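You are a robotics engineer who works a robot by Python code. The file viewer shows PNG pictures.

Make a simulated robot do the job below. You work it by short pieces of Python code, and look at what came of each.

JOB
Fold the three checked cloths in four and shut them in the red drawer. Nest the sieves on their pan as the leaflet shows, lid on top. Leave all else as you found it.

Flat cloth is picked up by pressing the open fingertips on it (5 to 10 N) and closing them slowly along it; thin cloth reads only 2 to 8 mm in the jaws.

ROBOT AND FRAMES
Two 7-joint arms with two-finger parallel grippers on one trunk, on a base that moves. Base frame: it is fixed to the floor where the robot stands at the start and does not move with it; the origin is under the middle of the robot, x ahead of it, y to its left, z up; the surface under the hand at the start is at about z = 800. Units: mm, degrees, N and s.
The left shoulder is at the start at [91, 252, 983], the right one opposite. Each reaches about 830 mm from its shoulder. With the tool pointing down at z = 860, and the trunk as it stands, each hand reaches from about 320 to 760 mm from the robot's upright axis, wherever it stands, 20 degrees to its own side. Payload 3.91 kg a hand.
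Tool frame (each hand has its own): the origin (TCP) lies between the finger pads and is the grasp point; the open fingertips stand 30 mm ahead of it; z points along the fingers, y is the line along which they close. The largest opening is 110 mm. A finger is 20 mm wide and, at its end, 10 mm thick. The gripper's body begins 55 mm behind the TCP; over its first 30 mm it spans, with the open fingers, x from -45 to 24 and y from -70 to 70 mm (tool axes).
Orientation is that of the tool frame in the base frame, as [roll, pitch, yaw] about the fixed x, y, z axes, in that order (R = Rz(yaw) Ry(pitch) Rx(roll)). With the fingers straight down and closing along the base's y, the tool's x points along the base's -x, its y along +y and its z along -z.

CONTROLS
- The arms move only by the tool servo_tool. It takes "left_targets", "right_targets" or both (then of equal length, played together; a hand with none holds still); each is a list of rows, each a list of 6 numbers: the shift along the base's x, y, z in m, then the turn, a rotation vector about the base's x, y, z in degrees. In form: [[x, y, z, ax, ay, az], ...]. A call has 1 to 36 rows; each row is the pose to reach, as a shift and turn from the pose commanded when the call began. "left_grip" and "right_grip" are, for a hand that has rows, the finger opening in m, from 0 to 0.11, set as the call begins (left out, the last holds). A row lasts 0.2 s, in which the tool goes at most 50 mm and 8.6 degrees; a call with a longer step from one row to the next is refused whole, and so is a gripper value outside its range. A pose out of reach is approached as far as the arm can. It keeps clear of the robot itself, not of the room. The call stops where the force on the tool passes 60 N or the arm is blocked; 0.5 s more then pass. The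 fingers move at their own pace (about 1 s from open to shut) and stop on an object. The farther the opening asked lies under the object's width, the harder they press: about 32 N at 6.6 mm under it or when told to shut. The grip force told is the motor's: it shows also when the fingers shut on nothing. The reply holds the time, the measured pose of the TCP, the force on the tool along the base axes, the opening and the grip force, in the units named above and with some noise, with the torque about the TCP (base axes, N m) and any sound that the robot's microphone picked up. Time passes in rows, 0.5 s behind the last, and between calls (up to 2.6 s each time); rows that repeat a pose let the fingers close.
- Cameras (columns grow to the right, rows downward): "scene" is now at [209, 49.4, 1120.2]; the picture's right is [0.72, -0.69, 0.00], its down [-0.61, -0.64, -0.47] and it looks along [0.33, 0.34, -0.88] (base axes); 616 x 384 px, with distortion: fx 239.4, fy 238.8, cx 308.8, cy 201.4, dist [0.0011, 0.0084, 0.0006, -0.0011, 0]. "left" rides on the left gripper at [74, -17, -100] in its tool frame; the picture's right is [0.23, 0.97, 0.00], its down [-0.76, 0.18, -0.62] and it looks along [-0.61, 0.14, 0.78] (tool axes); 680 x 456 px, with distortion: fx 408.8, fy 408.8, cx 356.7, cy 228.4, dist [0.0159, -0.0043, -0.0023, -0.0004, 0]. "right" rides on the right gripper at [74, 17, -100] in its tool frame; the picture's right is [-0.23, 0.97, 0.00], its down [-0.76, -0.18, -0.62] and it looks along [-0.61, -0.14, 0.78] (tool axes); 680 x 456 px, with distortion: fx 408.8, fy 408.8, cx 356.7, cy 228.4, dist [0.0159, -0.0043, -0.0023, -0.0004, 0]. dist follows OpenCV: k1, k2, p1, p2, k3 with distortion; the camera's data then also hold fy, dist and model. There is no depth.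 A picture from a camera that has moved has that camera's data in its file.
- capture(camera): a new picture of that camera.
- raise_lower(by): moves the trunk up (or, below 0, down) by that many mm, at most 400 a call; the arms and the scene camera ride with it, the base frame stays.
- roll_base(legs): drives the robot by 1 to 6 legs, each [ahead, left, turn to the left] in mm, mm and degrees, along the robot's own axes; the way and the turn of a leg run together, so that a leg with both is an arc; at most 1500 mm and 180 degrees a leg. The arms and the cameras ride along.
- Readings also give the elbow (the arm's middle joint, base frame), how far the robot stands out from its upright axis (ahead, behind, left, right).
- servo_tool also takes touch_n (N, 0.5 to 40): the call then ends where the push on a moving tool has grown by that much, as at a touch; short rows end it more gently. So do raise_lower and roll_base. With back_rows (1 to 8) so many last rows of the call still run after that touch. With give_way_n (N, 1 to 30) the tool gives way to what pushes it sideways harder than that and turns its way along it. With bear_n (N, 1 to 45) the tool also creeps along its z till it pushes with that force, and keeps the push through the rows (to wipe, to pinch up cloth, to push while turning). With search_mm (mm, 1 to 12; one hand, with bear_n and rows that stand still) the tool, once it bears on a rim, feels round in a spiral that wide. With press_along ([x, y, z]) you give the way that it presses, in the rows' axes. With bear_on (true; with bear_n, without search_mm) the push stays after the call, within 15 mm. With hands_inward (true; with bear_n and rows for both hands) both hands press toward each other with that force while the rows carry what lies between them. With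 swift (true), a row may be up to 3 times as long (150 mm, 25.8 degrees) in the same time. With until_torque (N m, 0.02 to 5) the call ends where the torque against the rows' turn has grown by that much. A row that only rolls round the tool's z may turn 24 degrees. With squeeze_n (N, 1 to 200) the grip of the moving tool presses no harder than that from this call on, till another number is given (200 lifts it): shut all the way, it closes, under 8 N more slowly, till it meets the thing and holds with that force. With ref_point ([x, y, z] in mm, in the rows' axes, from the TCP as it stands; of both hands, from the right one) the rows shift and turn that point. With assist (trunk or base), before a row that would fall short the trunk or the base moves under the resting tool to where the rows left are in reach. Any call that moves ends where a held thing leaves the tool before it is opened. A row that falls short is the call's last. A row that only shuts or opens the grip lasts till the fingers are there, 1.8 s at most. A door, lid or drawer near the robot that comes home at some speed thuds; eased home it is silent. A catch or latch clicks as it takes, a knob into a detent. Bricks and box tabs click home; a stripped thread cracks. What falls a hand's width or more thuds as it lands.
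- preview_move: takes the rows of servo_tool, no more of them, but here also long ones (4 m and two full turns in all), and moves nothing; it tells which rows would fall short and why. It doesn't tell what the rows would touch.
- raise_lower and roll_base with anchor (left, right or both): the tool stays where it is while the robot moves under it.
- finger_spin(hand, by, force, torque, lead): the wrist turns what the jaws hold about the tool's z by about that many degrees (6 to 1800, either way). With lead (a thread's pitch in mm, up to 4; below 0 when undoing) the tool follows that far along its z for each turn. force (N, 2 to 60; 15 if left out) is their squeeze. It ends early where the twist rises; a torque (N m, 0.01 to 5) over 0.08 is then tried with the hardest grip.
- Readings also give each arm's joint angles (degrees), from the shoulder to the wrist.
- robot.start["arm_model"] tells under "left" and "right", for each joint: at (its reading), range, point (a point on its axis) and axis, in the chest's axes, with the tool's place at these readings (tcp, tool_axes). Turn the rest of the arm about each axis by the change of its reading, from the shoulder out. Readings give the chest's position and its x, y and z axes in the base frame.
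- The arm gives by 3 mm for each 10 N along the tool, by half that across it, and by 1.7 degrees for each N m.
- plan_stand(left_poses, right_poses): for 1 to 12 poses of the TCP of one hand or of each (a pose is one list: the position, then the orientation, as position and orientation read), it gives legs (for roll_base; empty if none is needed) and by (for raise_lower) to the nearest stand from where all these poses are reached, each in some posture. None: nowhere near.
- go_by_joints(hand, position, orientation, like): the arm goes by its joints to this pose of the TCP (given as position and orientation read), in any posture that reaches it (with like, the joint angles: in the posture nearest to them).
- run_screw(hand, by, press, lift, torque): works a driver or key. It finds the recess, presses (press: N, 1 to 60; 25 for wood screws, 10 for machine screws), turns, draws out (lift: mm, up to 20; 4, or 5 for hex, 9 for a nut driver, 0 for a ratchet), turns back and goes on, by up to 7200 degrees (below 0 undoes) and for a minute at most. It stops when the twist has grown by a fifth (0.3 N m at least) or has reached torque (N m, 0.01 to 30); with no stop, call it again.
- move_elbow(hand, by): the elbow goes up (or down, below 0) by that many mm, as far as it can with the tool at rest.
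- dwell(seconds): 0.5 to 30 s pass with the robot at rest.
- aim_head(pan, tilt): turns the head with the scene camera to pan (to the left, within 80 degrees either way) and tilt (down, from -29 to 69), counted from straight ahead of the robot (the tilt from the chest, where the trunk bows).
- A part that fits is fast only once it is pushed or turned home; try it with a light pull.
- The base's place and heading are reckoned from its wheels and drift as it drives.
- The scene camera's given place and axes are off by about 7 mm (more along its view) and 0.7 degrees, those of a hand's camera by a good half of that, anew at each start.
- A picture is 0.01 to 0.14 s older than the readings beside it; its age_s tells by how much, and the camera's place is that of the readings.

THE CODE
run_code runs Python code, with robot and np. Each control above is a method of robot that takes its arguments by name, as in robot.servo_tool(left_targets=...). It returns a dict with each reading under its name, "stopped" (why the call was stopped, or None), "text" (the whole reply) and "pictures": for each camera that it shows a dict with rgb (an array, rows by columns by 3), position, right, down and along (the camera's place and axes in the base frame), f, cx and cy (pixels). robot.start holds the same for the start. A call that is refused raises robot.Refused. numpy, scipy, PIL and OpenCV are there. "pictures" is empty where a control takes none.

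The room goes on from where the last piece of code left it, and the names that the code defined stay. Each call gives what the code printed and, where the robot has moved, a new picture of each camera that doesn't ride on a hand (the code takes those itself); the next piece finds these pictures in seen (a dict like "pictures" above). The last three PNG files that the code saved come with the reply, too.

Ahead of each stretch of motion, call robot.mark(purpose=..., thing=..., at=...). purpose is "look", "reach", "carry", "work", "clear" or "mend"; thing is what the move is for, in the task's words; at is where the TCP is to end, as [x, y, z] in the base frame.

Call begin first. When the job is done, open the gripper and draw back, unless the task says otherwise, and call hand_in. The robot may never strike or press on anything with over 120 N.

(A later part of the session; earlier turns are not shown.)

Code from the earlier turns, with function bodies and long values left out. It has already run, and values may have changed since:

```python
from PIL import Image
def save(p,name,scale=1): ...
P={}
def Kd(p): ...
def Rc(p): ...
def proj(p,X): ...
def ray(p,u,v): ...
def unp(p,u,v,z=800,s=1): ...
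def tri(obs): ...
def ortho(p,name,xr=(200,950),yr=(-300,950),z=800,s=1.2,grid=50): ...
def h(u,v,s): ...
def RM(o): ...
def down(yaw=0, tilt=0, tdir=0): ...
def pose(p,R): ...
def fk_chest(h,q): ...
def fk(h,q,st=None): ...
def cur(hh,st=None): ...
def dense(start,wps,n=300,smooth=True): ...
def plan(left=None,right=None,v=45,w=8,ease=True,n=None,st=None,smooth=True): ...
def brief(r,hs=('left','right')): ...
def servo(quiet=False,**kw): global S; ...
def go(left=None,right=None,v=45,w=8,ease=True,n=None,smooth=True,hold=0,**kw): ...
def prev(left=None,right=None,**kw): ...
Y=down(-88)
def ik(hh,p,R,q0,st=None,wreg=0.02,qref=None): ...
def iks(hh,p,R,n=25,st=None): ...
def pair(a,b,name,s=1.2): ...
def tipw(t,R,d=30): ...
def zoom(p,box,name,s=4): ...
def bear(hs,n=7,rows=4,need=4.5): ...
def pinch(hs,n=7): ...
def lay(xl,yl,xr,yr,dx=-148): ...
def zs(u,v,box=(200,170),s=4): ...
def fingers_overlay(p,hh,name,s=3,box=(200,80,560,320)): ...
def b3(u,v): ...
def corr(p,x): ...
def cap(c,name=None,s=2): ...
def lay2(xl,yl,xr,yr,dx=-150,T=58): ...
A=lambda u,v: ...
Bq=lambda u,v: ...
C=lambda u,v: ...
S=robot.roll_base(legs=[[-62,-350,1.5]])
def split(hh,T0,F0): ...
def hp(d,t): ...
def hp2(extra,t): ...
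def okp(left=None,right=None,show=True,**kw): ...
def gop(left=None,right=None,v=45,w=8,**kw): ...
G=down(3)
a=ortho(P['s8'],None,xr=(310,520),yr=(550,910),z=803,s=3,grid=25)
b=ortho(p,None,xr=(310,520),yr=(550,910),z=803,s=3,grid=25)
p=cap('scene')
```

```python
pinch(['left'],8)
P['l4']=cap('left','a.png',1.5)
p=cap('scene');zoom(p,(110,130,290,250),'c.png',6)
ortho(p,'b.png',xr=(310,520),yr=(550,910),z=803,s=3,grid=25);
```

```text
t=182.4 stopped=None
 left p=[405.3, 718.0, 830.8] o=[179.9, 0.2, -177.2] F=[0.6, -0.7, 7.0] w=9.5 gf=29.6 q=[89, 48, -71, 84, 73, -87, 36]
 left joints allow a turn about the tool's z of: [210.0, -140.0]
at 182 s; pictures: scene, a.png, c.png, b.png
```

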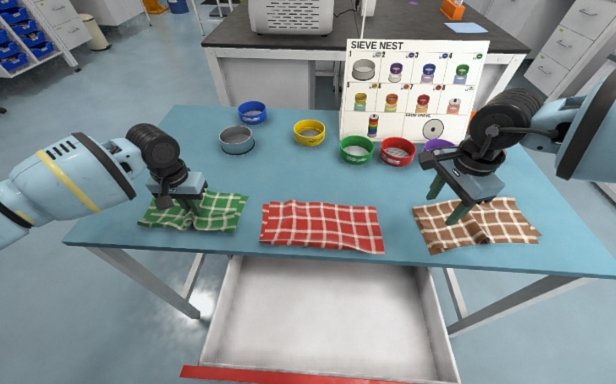

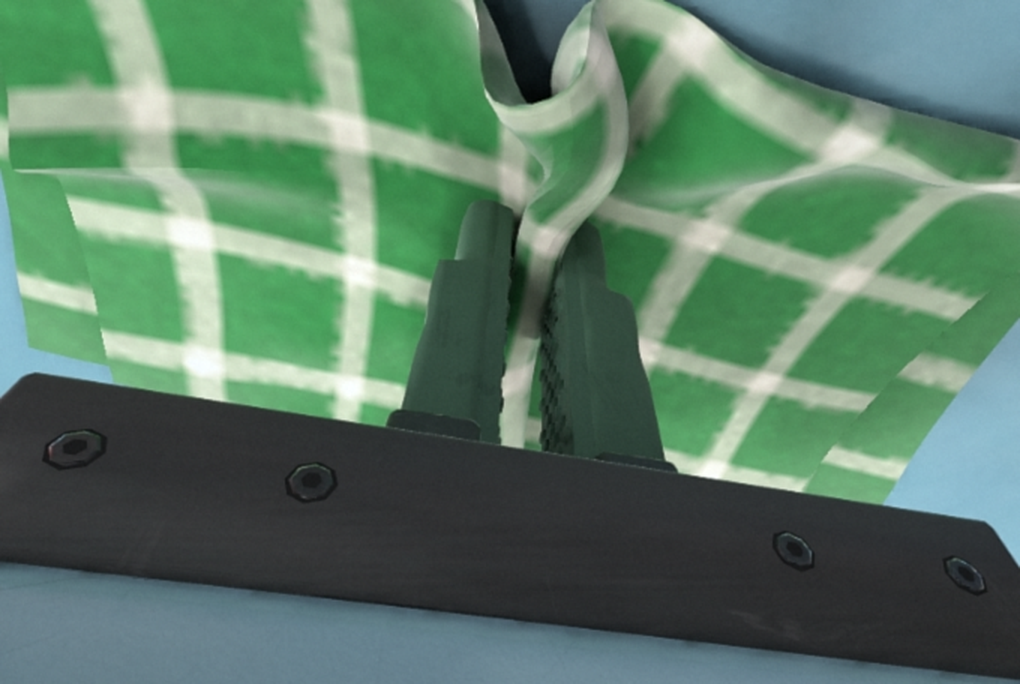

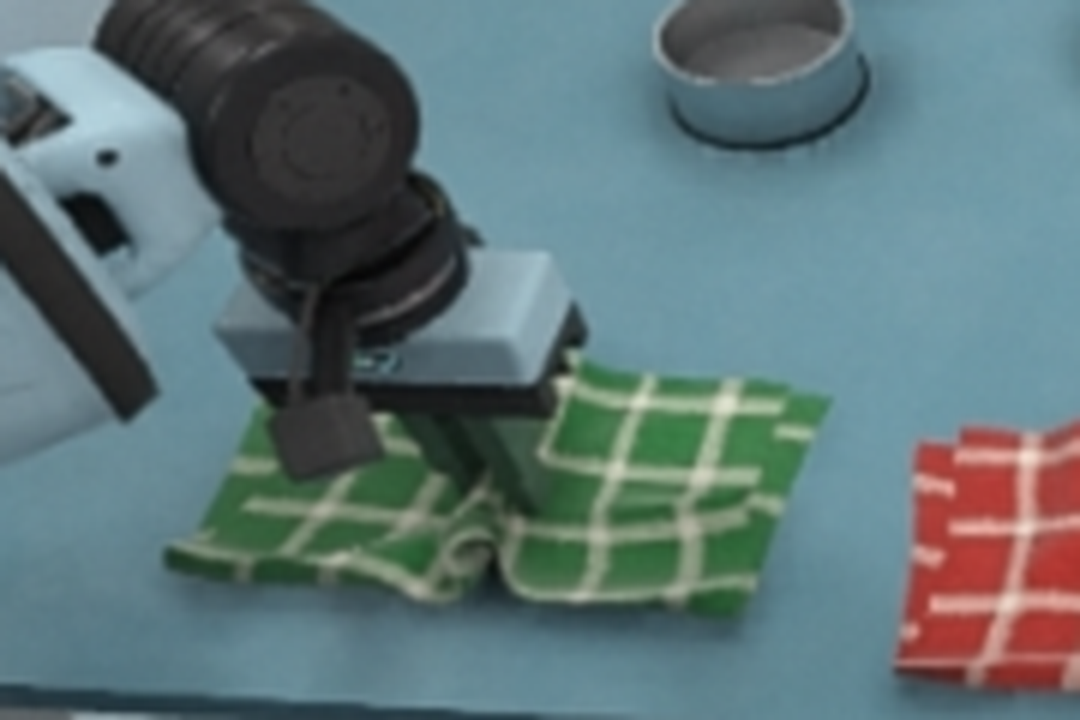

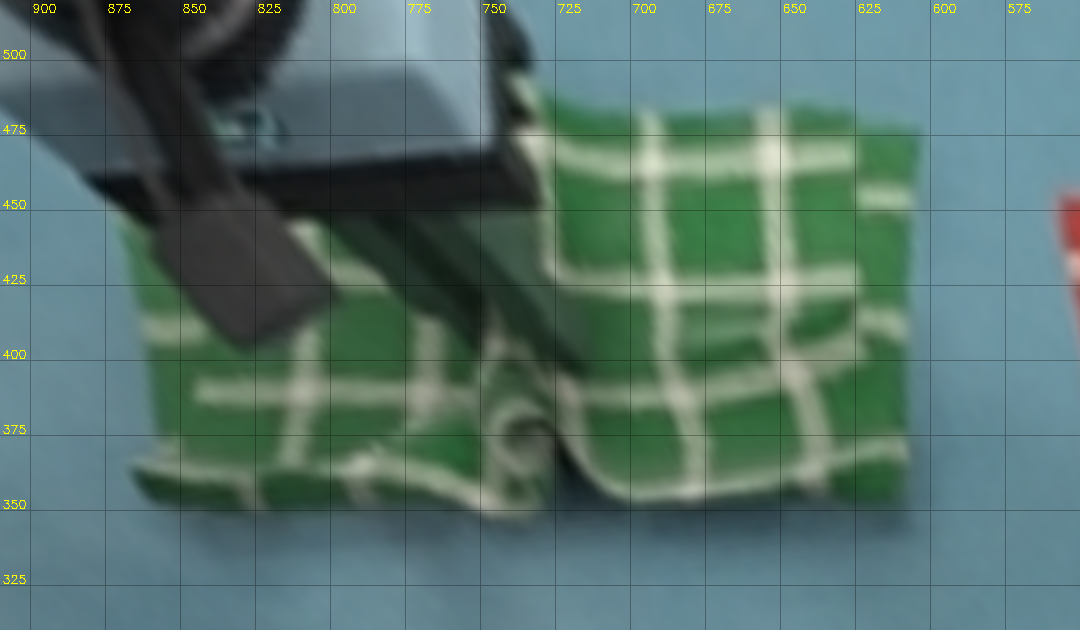

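```python
ps=cap('scene','s.png',2); pl=cap('left','l.png',1.5); pr=cap('right','r.png',1.5)
brief(S)
```

```text
t=182.4 stopped=None
 left p=[405.3, 718.0, 830.8] o=[179.9, 0.2, -177.2] F=[0.6, -0.7, 7.0] w=9.5 gf=29.6 q=[89, 48, -71, 84, 73, -87, 36]
 right p=[399.9, 130.3, 928.1] o=[-180.0, -0.3, 110.3] F=[0.1, -0.1, 0.3] w=60.2 gf=0.0 q=[131, 42, -118, 94, -79, 72, -62]
 left joints allow a turn about the tool's z of: [210.0, -140.0]
at 182 s; pictures: s.png, l.png, r.png
```

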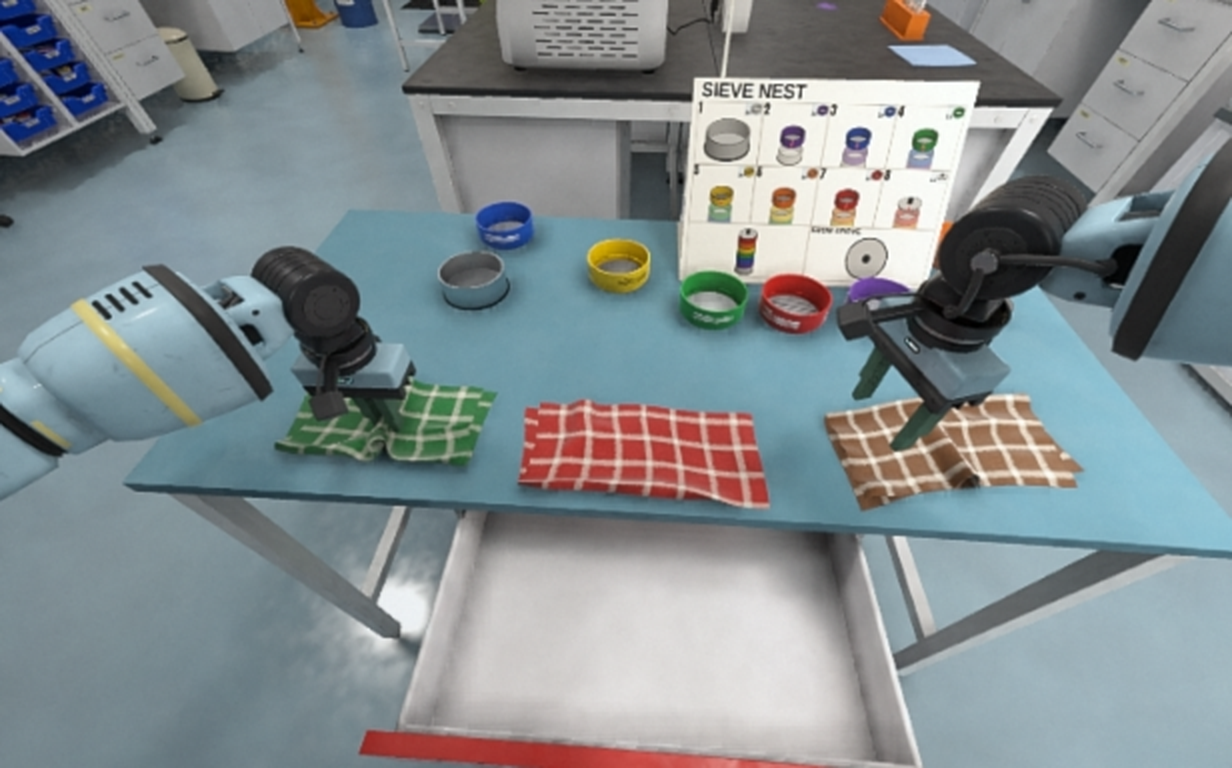

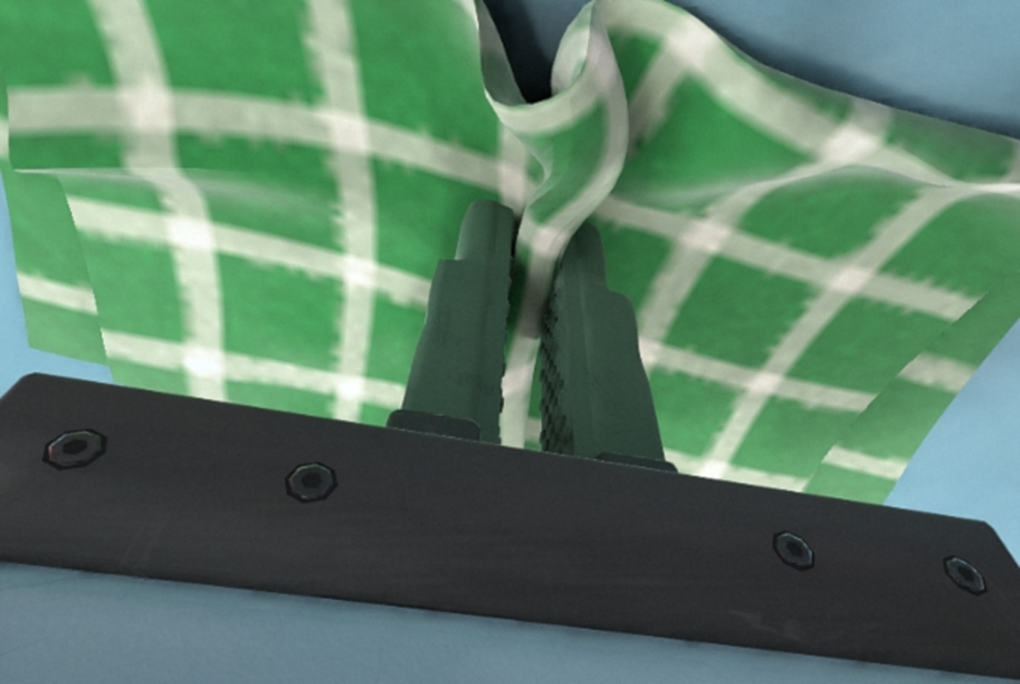

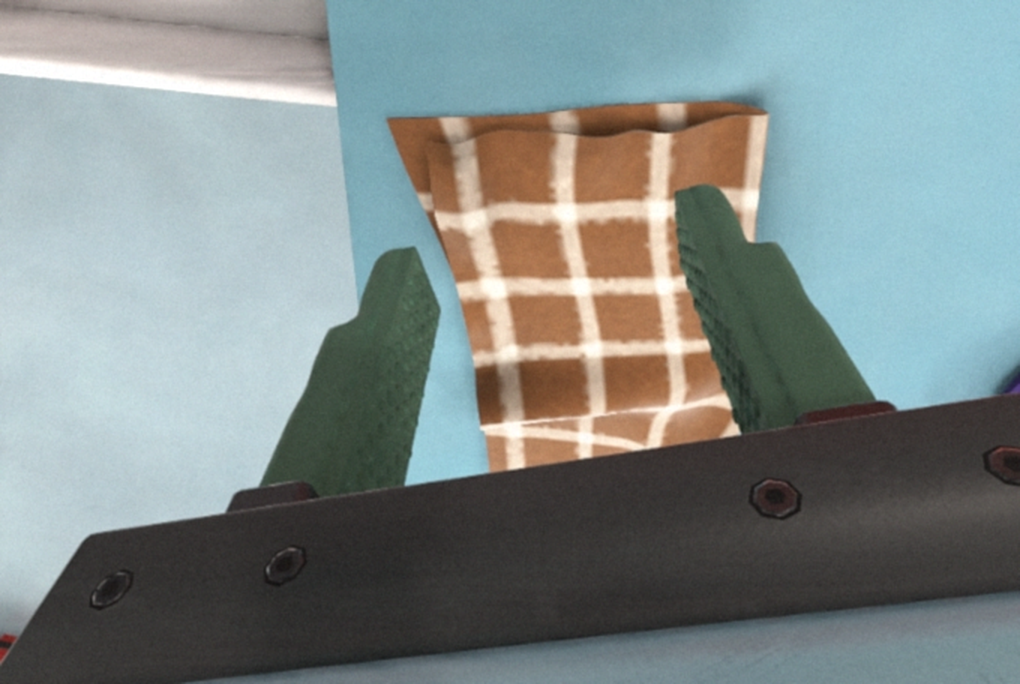

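```python
robot.mark(purpose='work',thing='green checked cloth (second fold)',at=[400,715,985])
gop(left=[([403,717,900],down(3)),([400,715,985],down(3))],v=30)
ps=cap('scene'); zoom(ps,(90,110,330,290),'s.png',5); pl=cap('left','l.png',1.5)
```

```text
t=184.2 stopped=None
 left p=[399.5, 716.2, 981.1] o=[179.8, 0.1, -177.1] F=[0.1, 0.2, -0.5] w=9.2 gf=28.6 q=[102, 50, -66, 91, 81, -104, 40]
 left joints allow a turn about the tool's z of: [210.0, -130.0]
at 185 s; pictures: scene, s.png, l.png
```

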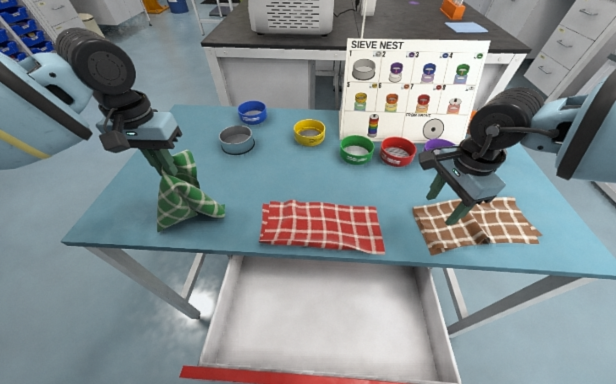

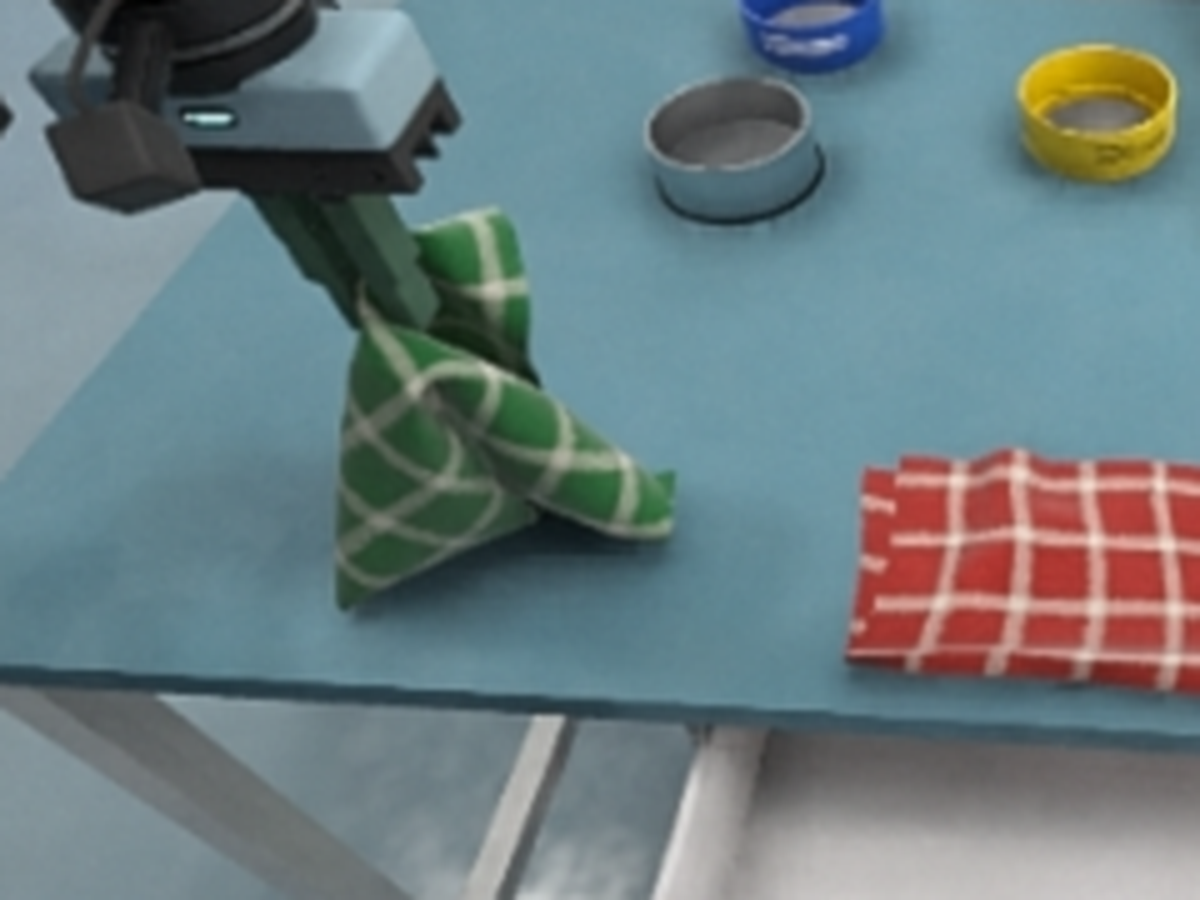

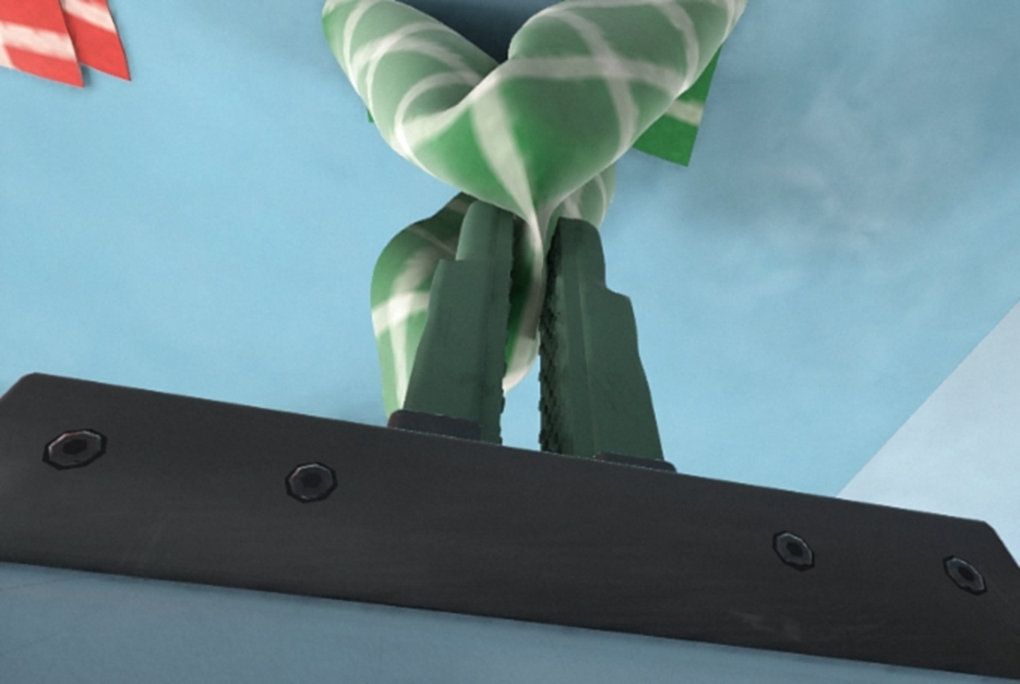

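```python
for (u,v) in [(159,231.6),(224.4,217),(225,204),(176,188),(189,152)]:
    print([unp(ps,u,v,z).round().tolist() for z in (800,830,860,890,920,950)])
print(unp(pl,690/1.5,163/1.5,800),unp(pl,690/1.5,163/1.5,830))
def T(t,yaw=2.2,d=-87.8): return down(yaw,t,d)
wa=[tipw([290,665,962],T(0)),tipw([212,520,955],T(0)),tipw([205,300,900],T(0)),tipw([203,200,850],T(3))]
wb=[tipw([204,240,800],T(14)),tipw([207,325,742],T(33)),tipw([211,425,700],T(50))]
prev(left=wa+wb,v=40)
ortho(cap('scene'),'o.png',(50,400),(50,700),675,2)
```

```text
[[339.0, 796.0, 800.0], [322.0, 772.0, 830.0], [305.0, 748.0, 860.0], [288.0, 724.0, 890.0], [271.0, 700.0, 920.0], [253.0, 676.0, 950.0]]
[[400.0, 648.0, 800.0], [379.0, 632.0, 830.0], [358.0, 617.0, 860.0], [338.0, 602.0, 890.0], [317.0, 586.0, 920.0], [296.0, 571.0, 950.0]]
[[443.0, 661.0, 800.0], [420.0, 644.0, 830.0], [397.0, 628.0, 860.0], [373.0, 612.0, 890.0], [350.0, 596.0, 920.0], [327.0, 580.0, 950.0]]
[[488.0, 822.0, 800.0], [462.0, 797.0, 830.0], [436.0, 771.0, 860.0], [410.0, 746.0, 890.0], [384.0, 720.0, 920.0], [359.0, 695.0, 950.0]]
[[652.0, 855.0, 800.0], [617.0, 828.0, 830.0], [581.0, 800.0, 860.0], [546.0, 773.0, 890.0], [510.0, 745.0, 920.0], [475.0, 718.0, 950.0]]
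[419.92722998 801.30881701 800.        ] [410.14793192 790.27396853 830.        ]
25 rows: every row is in reach
at 186 s; pictures: scene, o.png
```

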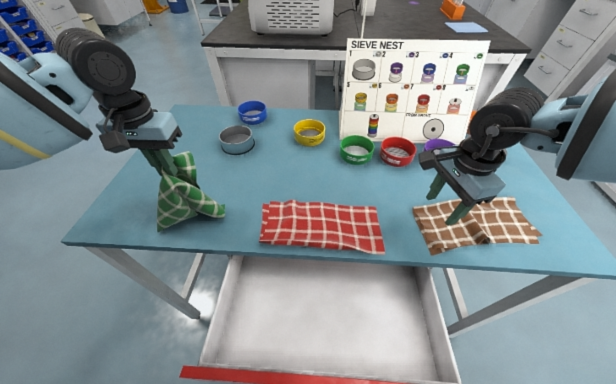

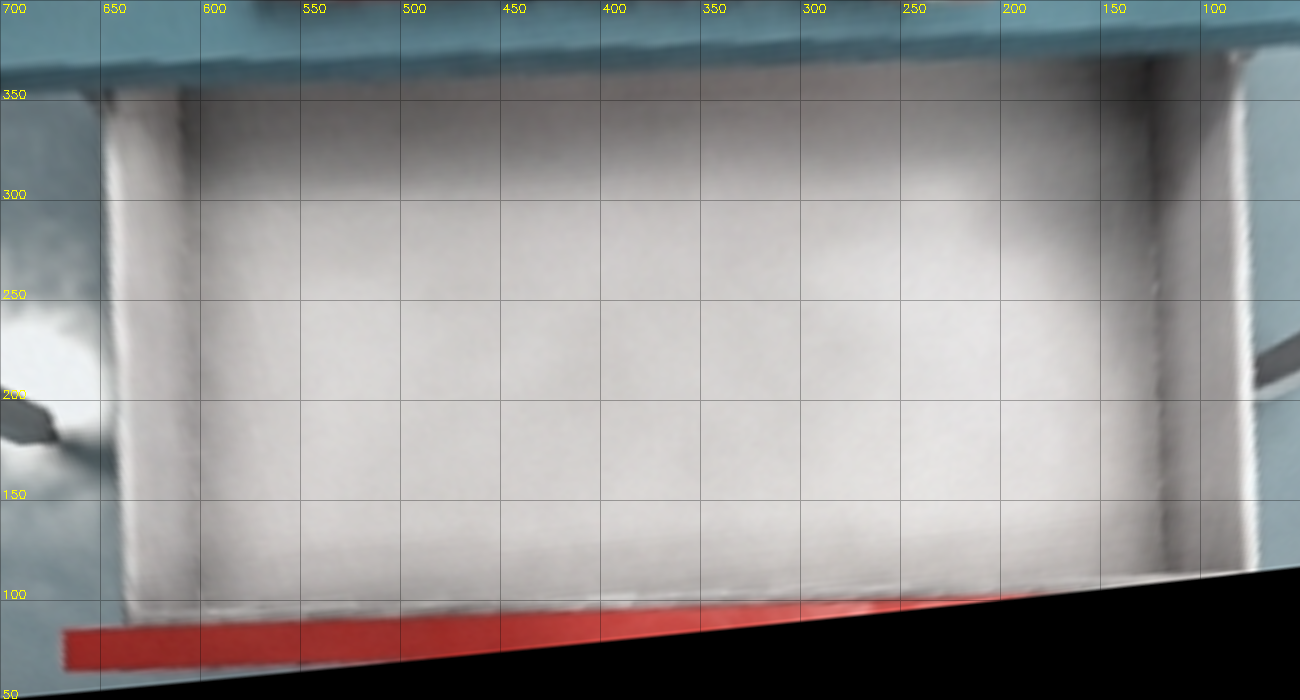

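```python
robot.mark(purpose='carry',thing='green checked cloth',at=[203,200,890])
wa=[tipw([300,675,975],T(0)),tipw([215,530,968],T(0)),tipw([205,310,915],T(0)),tipw([203,200,860],T(0))]
gop(left=wa,v=42)
ps=cap('scene'); zoom(ps,(230,160,470,384),'s.png',4.5); pl=cap('left','l.png',1.5)
```

```text
t=189.7 stopped=None
 left p=[202.7, 199.8, 889.5] o=[-179.6, -0.3, -177.6] F=[-0.1, 0.1, -0.1] w=9.2 gf=29.7 q=[104, -17, -92, 82, 79, -90, 101]
 left joints allow a turn about the tool's z of: [110.0, -70.0]
at 190 s; pictures: scene, s.png, l.png
```

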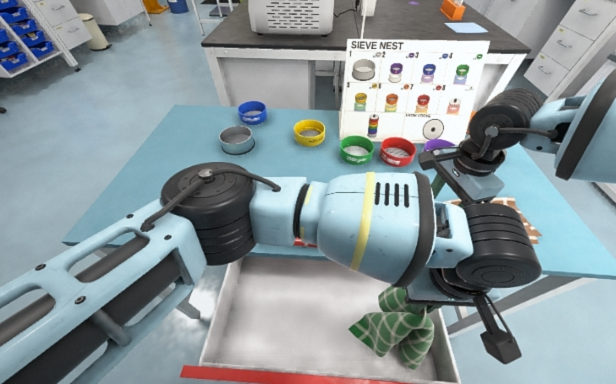

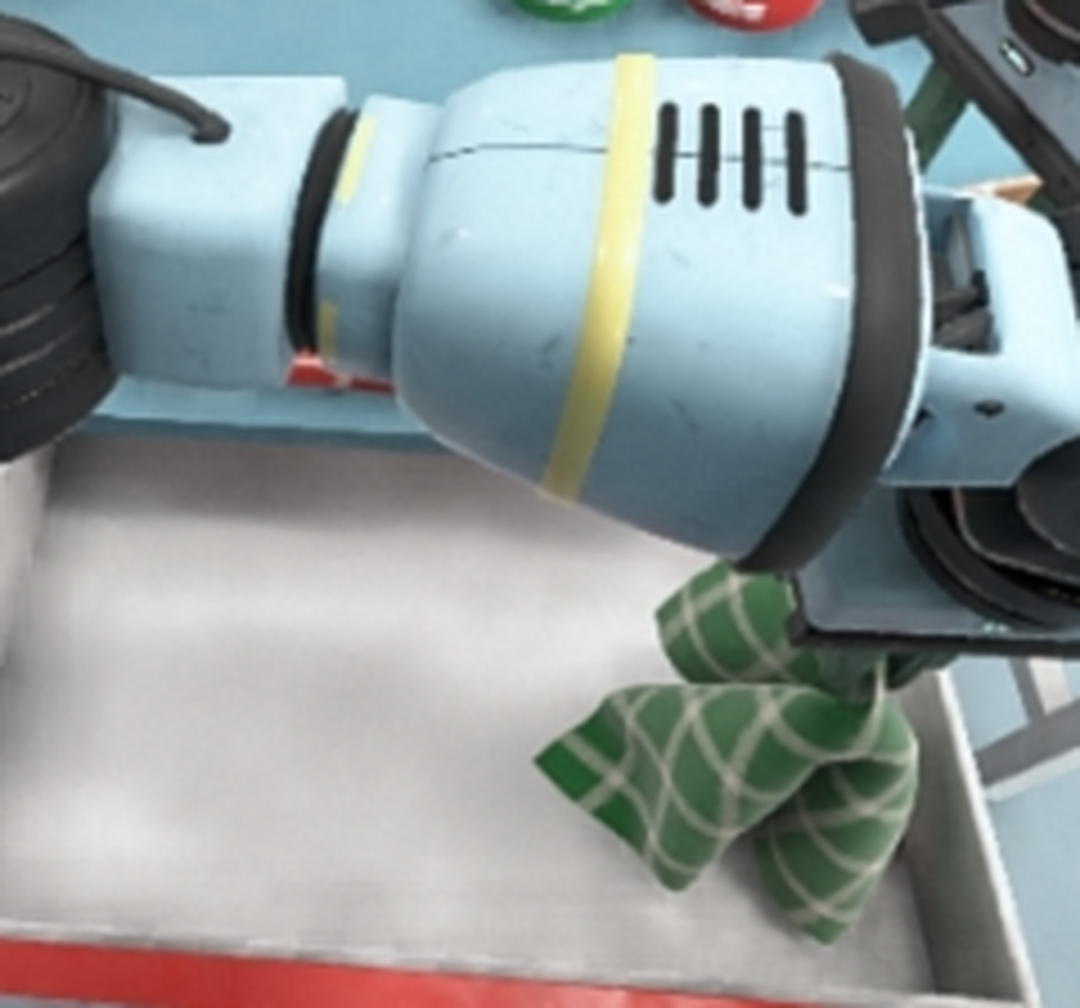

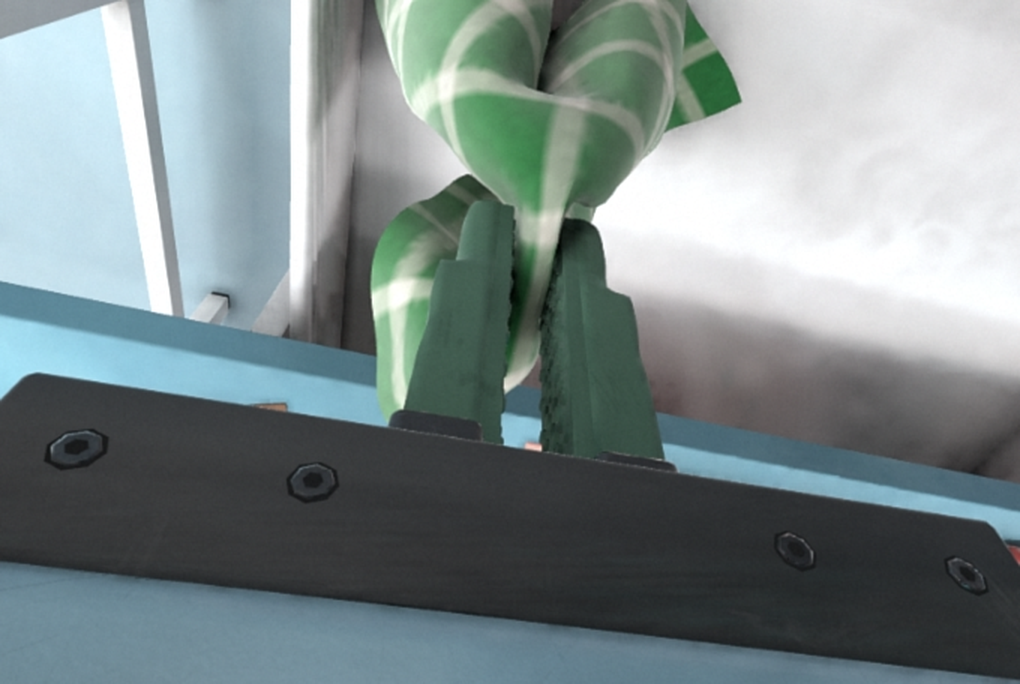

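```python
robot.mark(purpose='work',thing='green checked cloth (second fold, into the red drawer)',at=[211,448,722])
wb=[tipw([204,222,815],T(10)),tipw([206,285,765],T(26)),tipw([209,365,722],T(42)),tipw([211,425,704],T(50))]
gop(left=wb,v=25,w=6)
ps=cap('scene'); zoom(ps,(190,200,470,384),'s.png',4); pl=cap('left','l.png',1.5)
```

```text
t=193.7 stopped=None
 left p=[210.5, 448.7, 723.5] o=[-130.1, 0.3, -177.9] F=[-1.8, -0.6, 0.7] w=9.4 gf=29.6 q=[88, 43, -114, 109, 83, -12, 54]
 left joints allow a turn about the tool's z of: [360.0, -120.0]
at 194 s; pictures: scene, s.png, l.png
```

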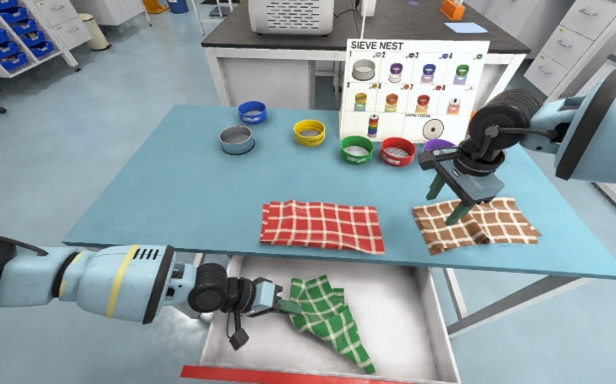

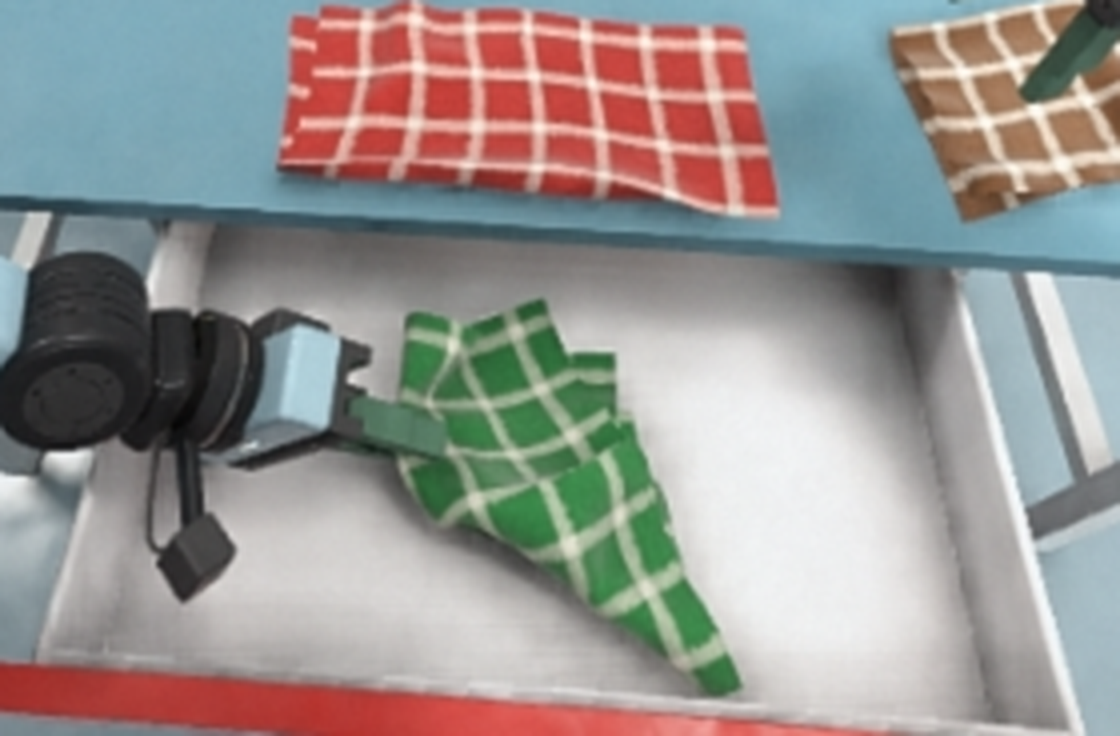

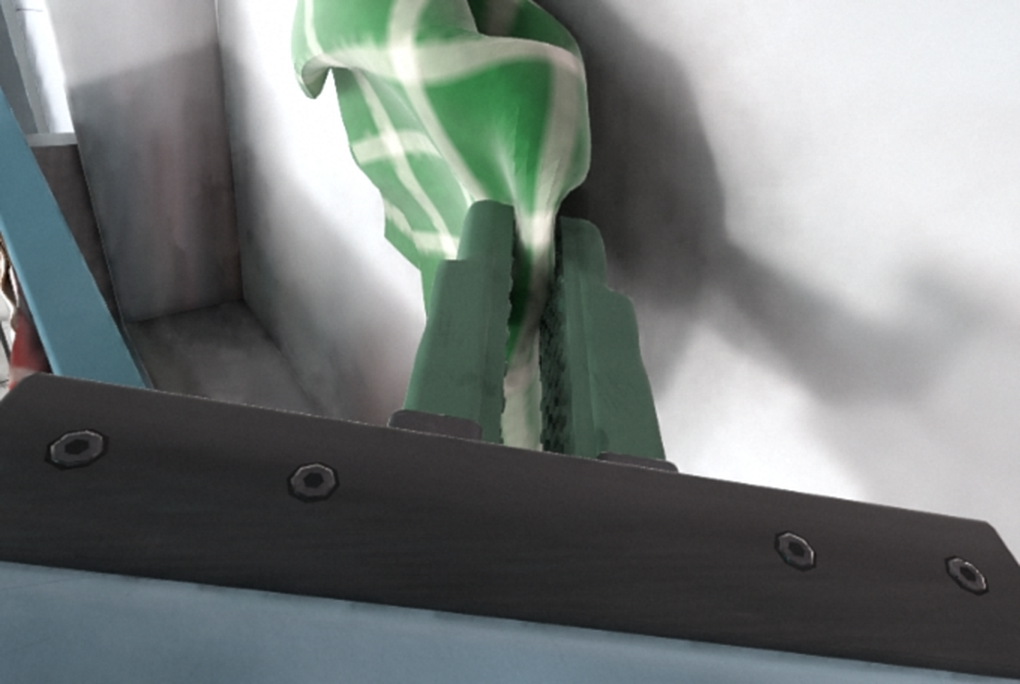

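```python
ims=[cap('scene') for i in range(6)]
pa=dict(ims[0]); pa['rgb']=np.mean([p['rgb'].astype(float) for p in ims],0).astype(np.uint8)
ortho(pa,'o.png',(80,330),(230,520),685,4)
pr=cap('right','r.png',1.5)
```

```text
at 194 s; pictures: o.png, r.png
```

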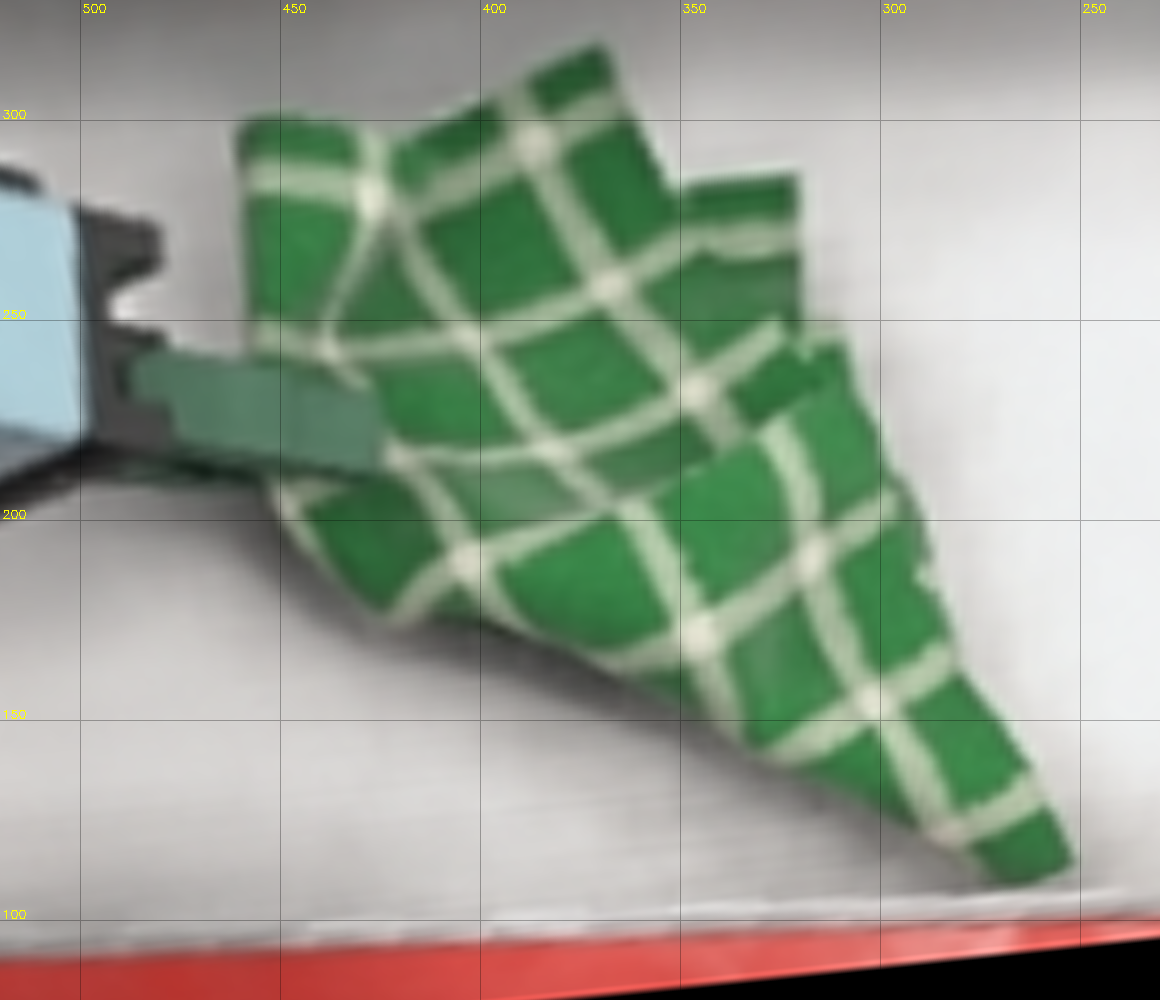

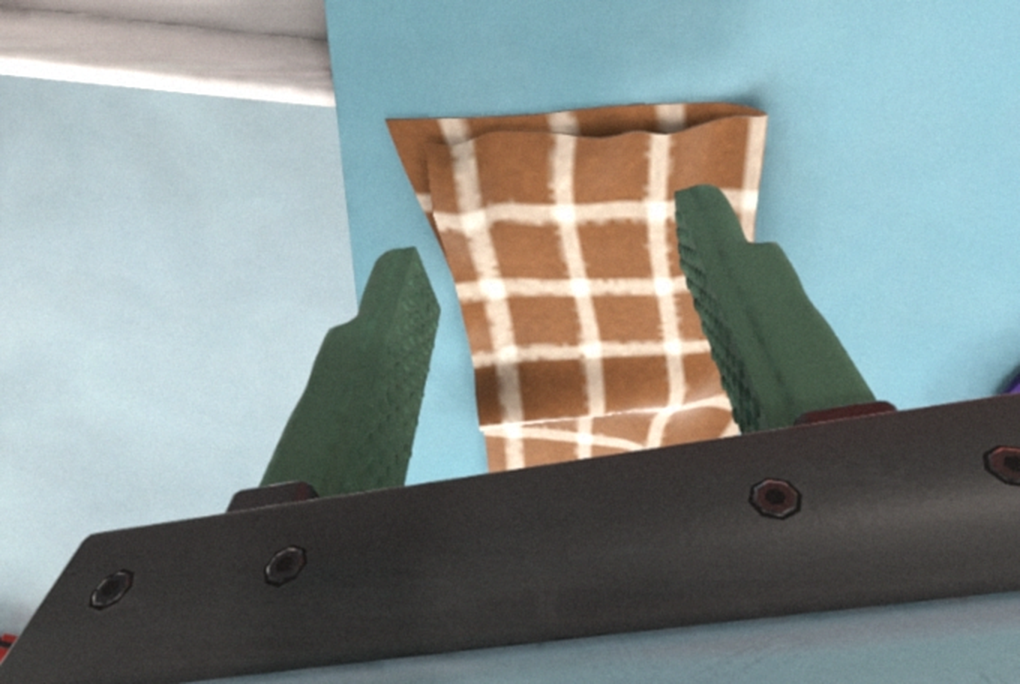

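```python
robot.mark(purpose='mend',thing='green checked cloth (lift it out to refold)',at=[215,395,1060])
w1=[tipw([210,410,790],T(30)),tipw([208,398,910],down(-25,8,-88)),tipw([215,395,1030],down(-88))]
gop(left=w1,v=40,w=8)
ps=cap('scene','s.png',2); pl=cap('left','l.png',1.2)
```

```text
t=197.6 stopped=None
 left p=[215.0, 394.5, 1060.2] o=[-179.9, -0.1, 92.2] F=[-0.2, -0.1, -0.2] w=8.7 gf=27.0 q=[130, 17, -86, 115, 106, -92, 10]
 left joints allow a turn about the tool's z of: [180.0, -180.0]
at 198 s; pictures: scene, s.png, l.png
```

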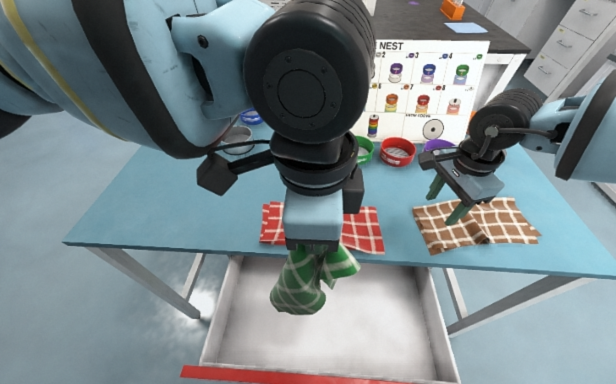

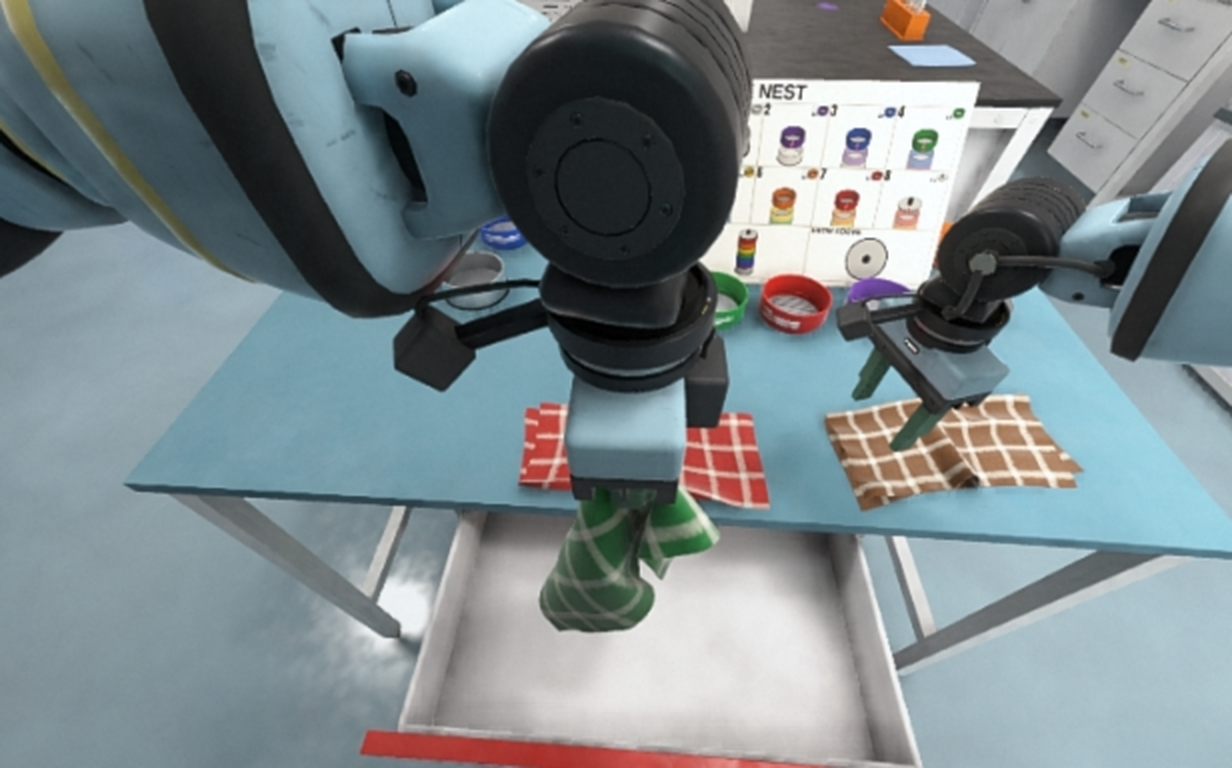

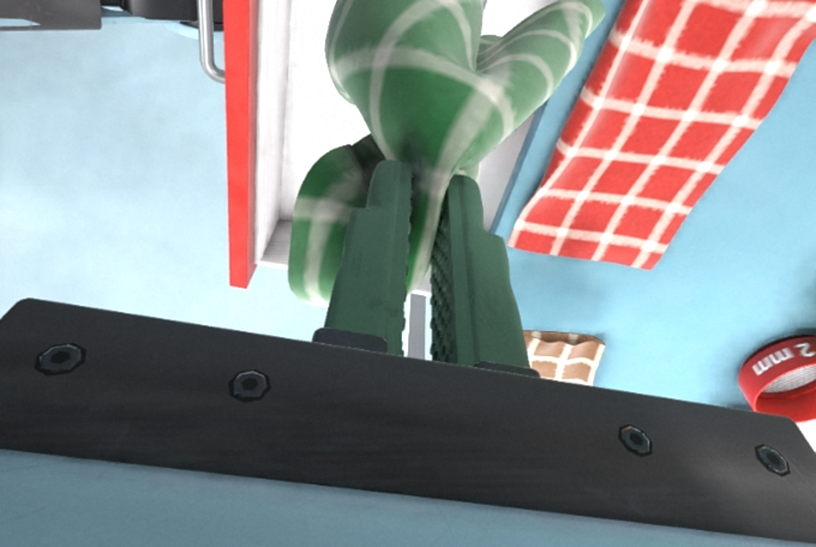

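```python
robot.mark(purpose='mend',thing='green checked cloth (lay it on the table to refold)',at=[520,730,850])
S=robot.roll_base(legs=[[0,335,0]]); brief(S); print([l for l in S['text'].split('\n') if l.startswith('robot x')])
y=S['left_position'][1]
w=[tipw([260,y,965],Y),tipw([370,y,890],Y),tipw([460,y,840],Y),tipw([525,y,818],Y)]
gop(left=w,v=35)
ps=cap('scene'); zoom(ps,(170,110,450,290),'s.png',4); pl=cap('left','l.png',1.2)
```

```text
t=201.9 stopped=None
 left p=[211.0, 724.1, 1059.9] o=[-179.8, -0.1, 91.6] F=[-0.1, -0.1, -0.1] w=8.7 gf=27.1 q=[130, 17, -86, 115, 106, -92, 10]
 right p=[393.7, 458.2, 928.0] o=[-180.0, -0.3, 109.7] F=[0.1, 0.0, 0.2] w=60.2 gf=0.1 q=[131, 42, -118, 94, -79, 72, -62]
['robot x, y, heading: [-146.6, 708.6, 0.5]']
left hand would fall short: row 12, 13 (row 12: the arm is stretched; short by 13.0 mm and 0.0 degrees; the last pose is in reach with the trunk moved by -100.0 mm; with assist the robot looks for a place from which the rows are in reach)
Traceback (most recent call last):
  File "code86", line 5, in <module>
    gop(left=w,v=35)
    ~~~^^^^^^^^^^^^^
  File "code70", line 8, in gop
    raise RuntimeError('path not clear')
RuntimeError: path not clear
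at 202 s; pictures: scene
```

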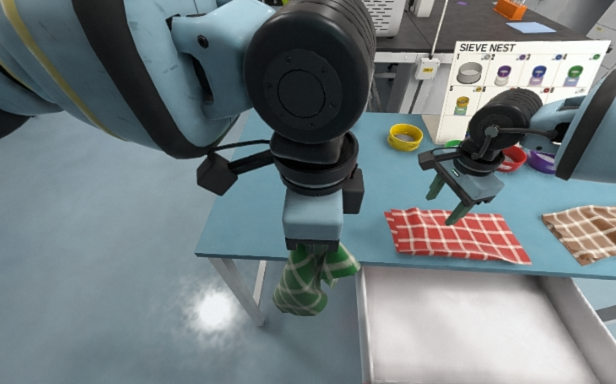

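```python
w=[tipw([255,y,960],Y),tipw([355,y,885],Y),tipw([440,y,838],Y),tipw([500,y,818],Y)]
gop(left=w,v=35)
ps=cap('scene'); zoom(ps,(170,110,450,290),'s.png',4); pl=cap('left','l.png',1.2)
```

```text
t=207.2 stopped=None
 left p=[498.6, 725.4, 848.1] o=[179.9, 0.1, 92.2] F=[-0.1, -0.1, 0.0] w=8.7 gf=26.9 q=[106, -18, -105, 10, 100, -79, -61]
 left joints allow a turn about the tool's z of: [10.0, -50.0]
at 207 s; pictures: scene, s.png, l.png
```

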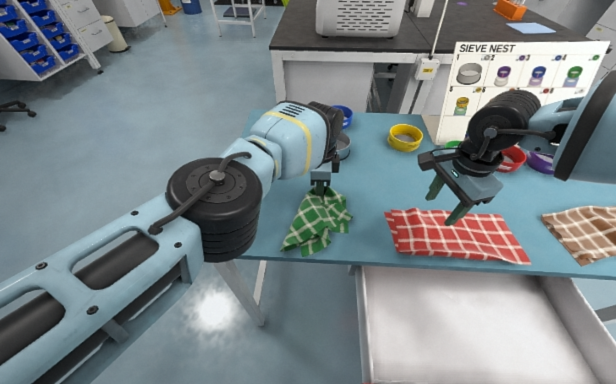

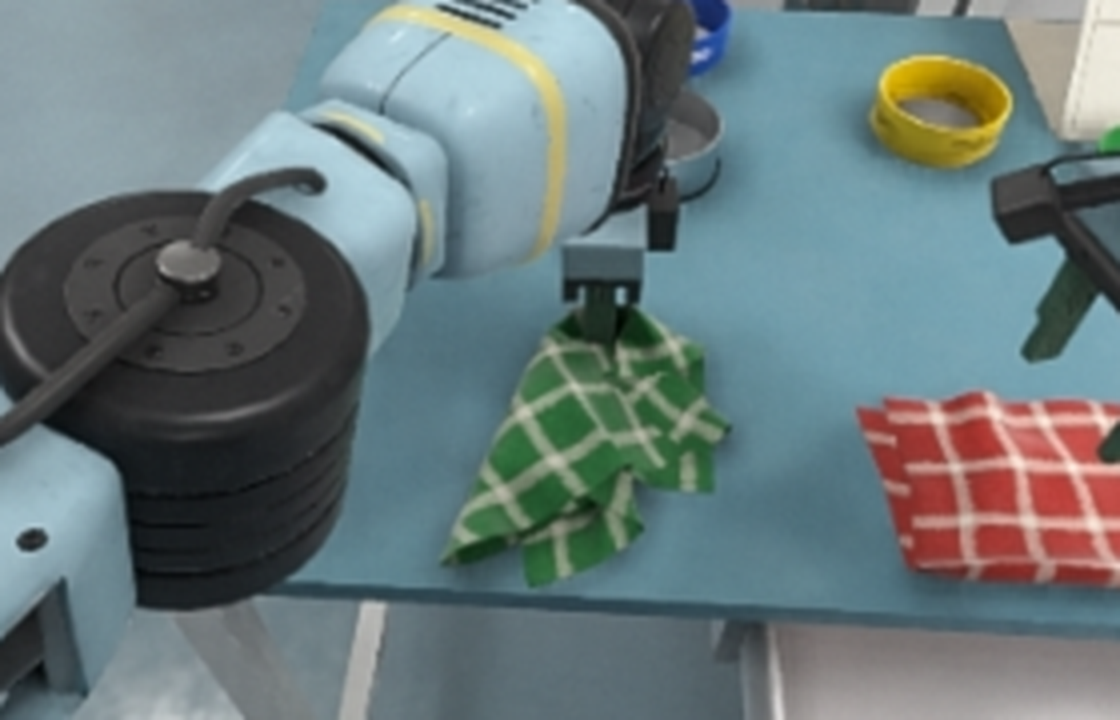

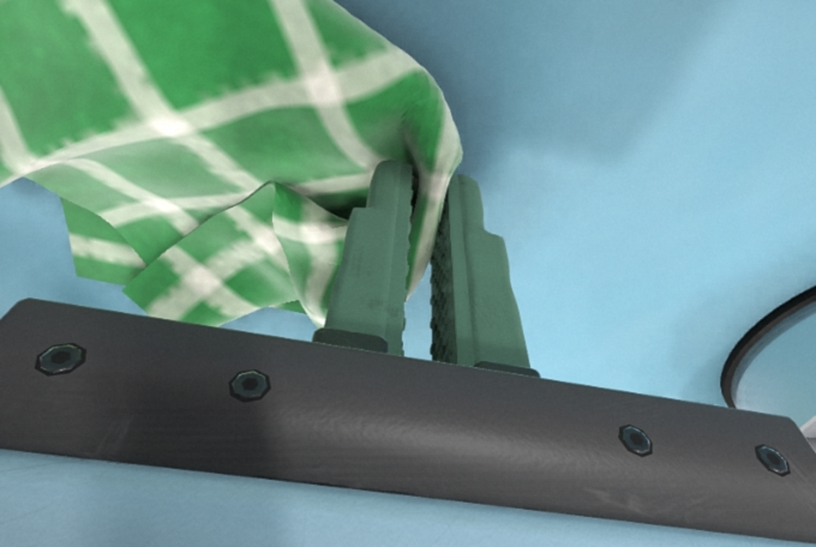

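```python
def avg(c,n=6):
    ims=[cap(c) for i in range(n)]
    pa=dict(ims[0]); pa['rgb']=np.mean([p['rgb'].astype(float) for p in ims],0).round().astype(np.uint8); return pa
pa=avg('scene'); ortho(pa,'o.png',(280,560),(610,890),808,3.6)
```

```text
at 207 s; pictures: o.png
```

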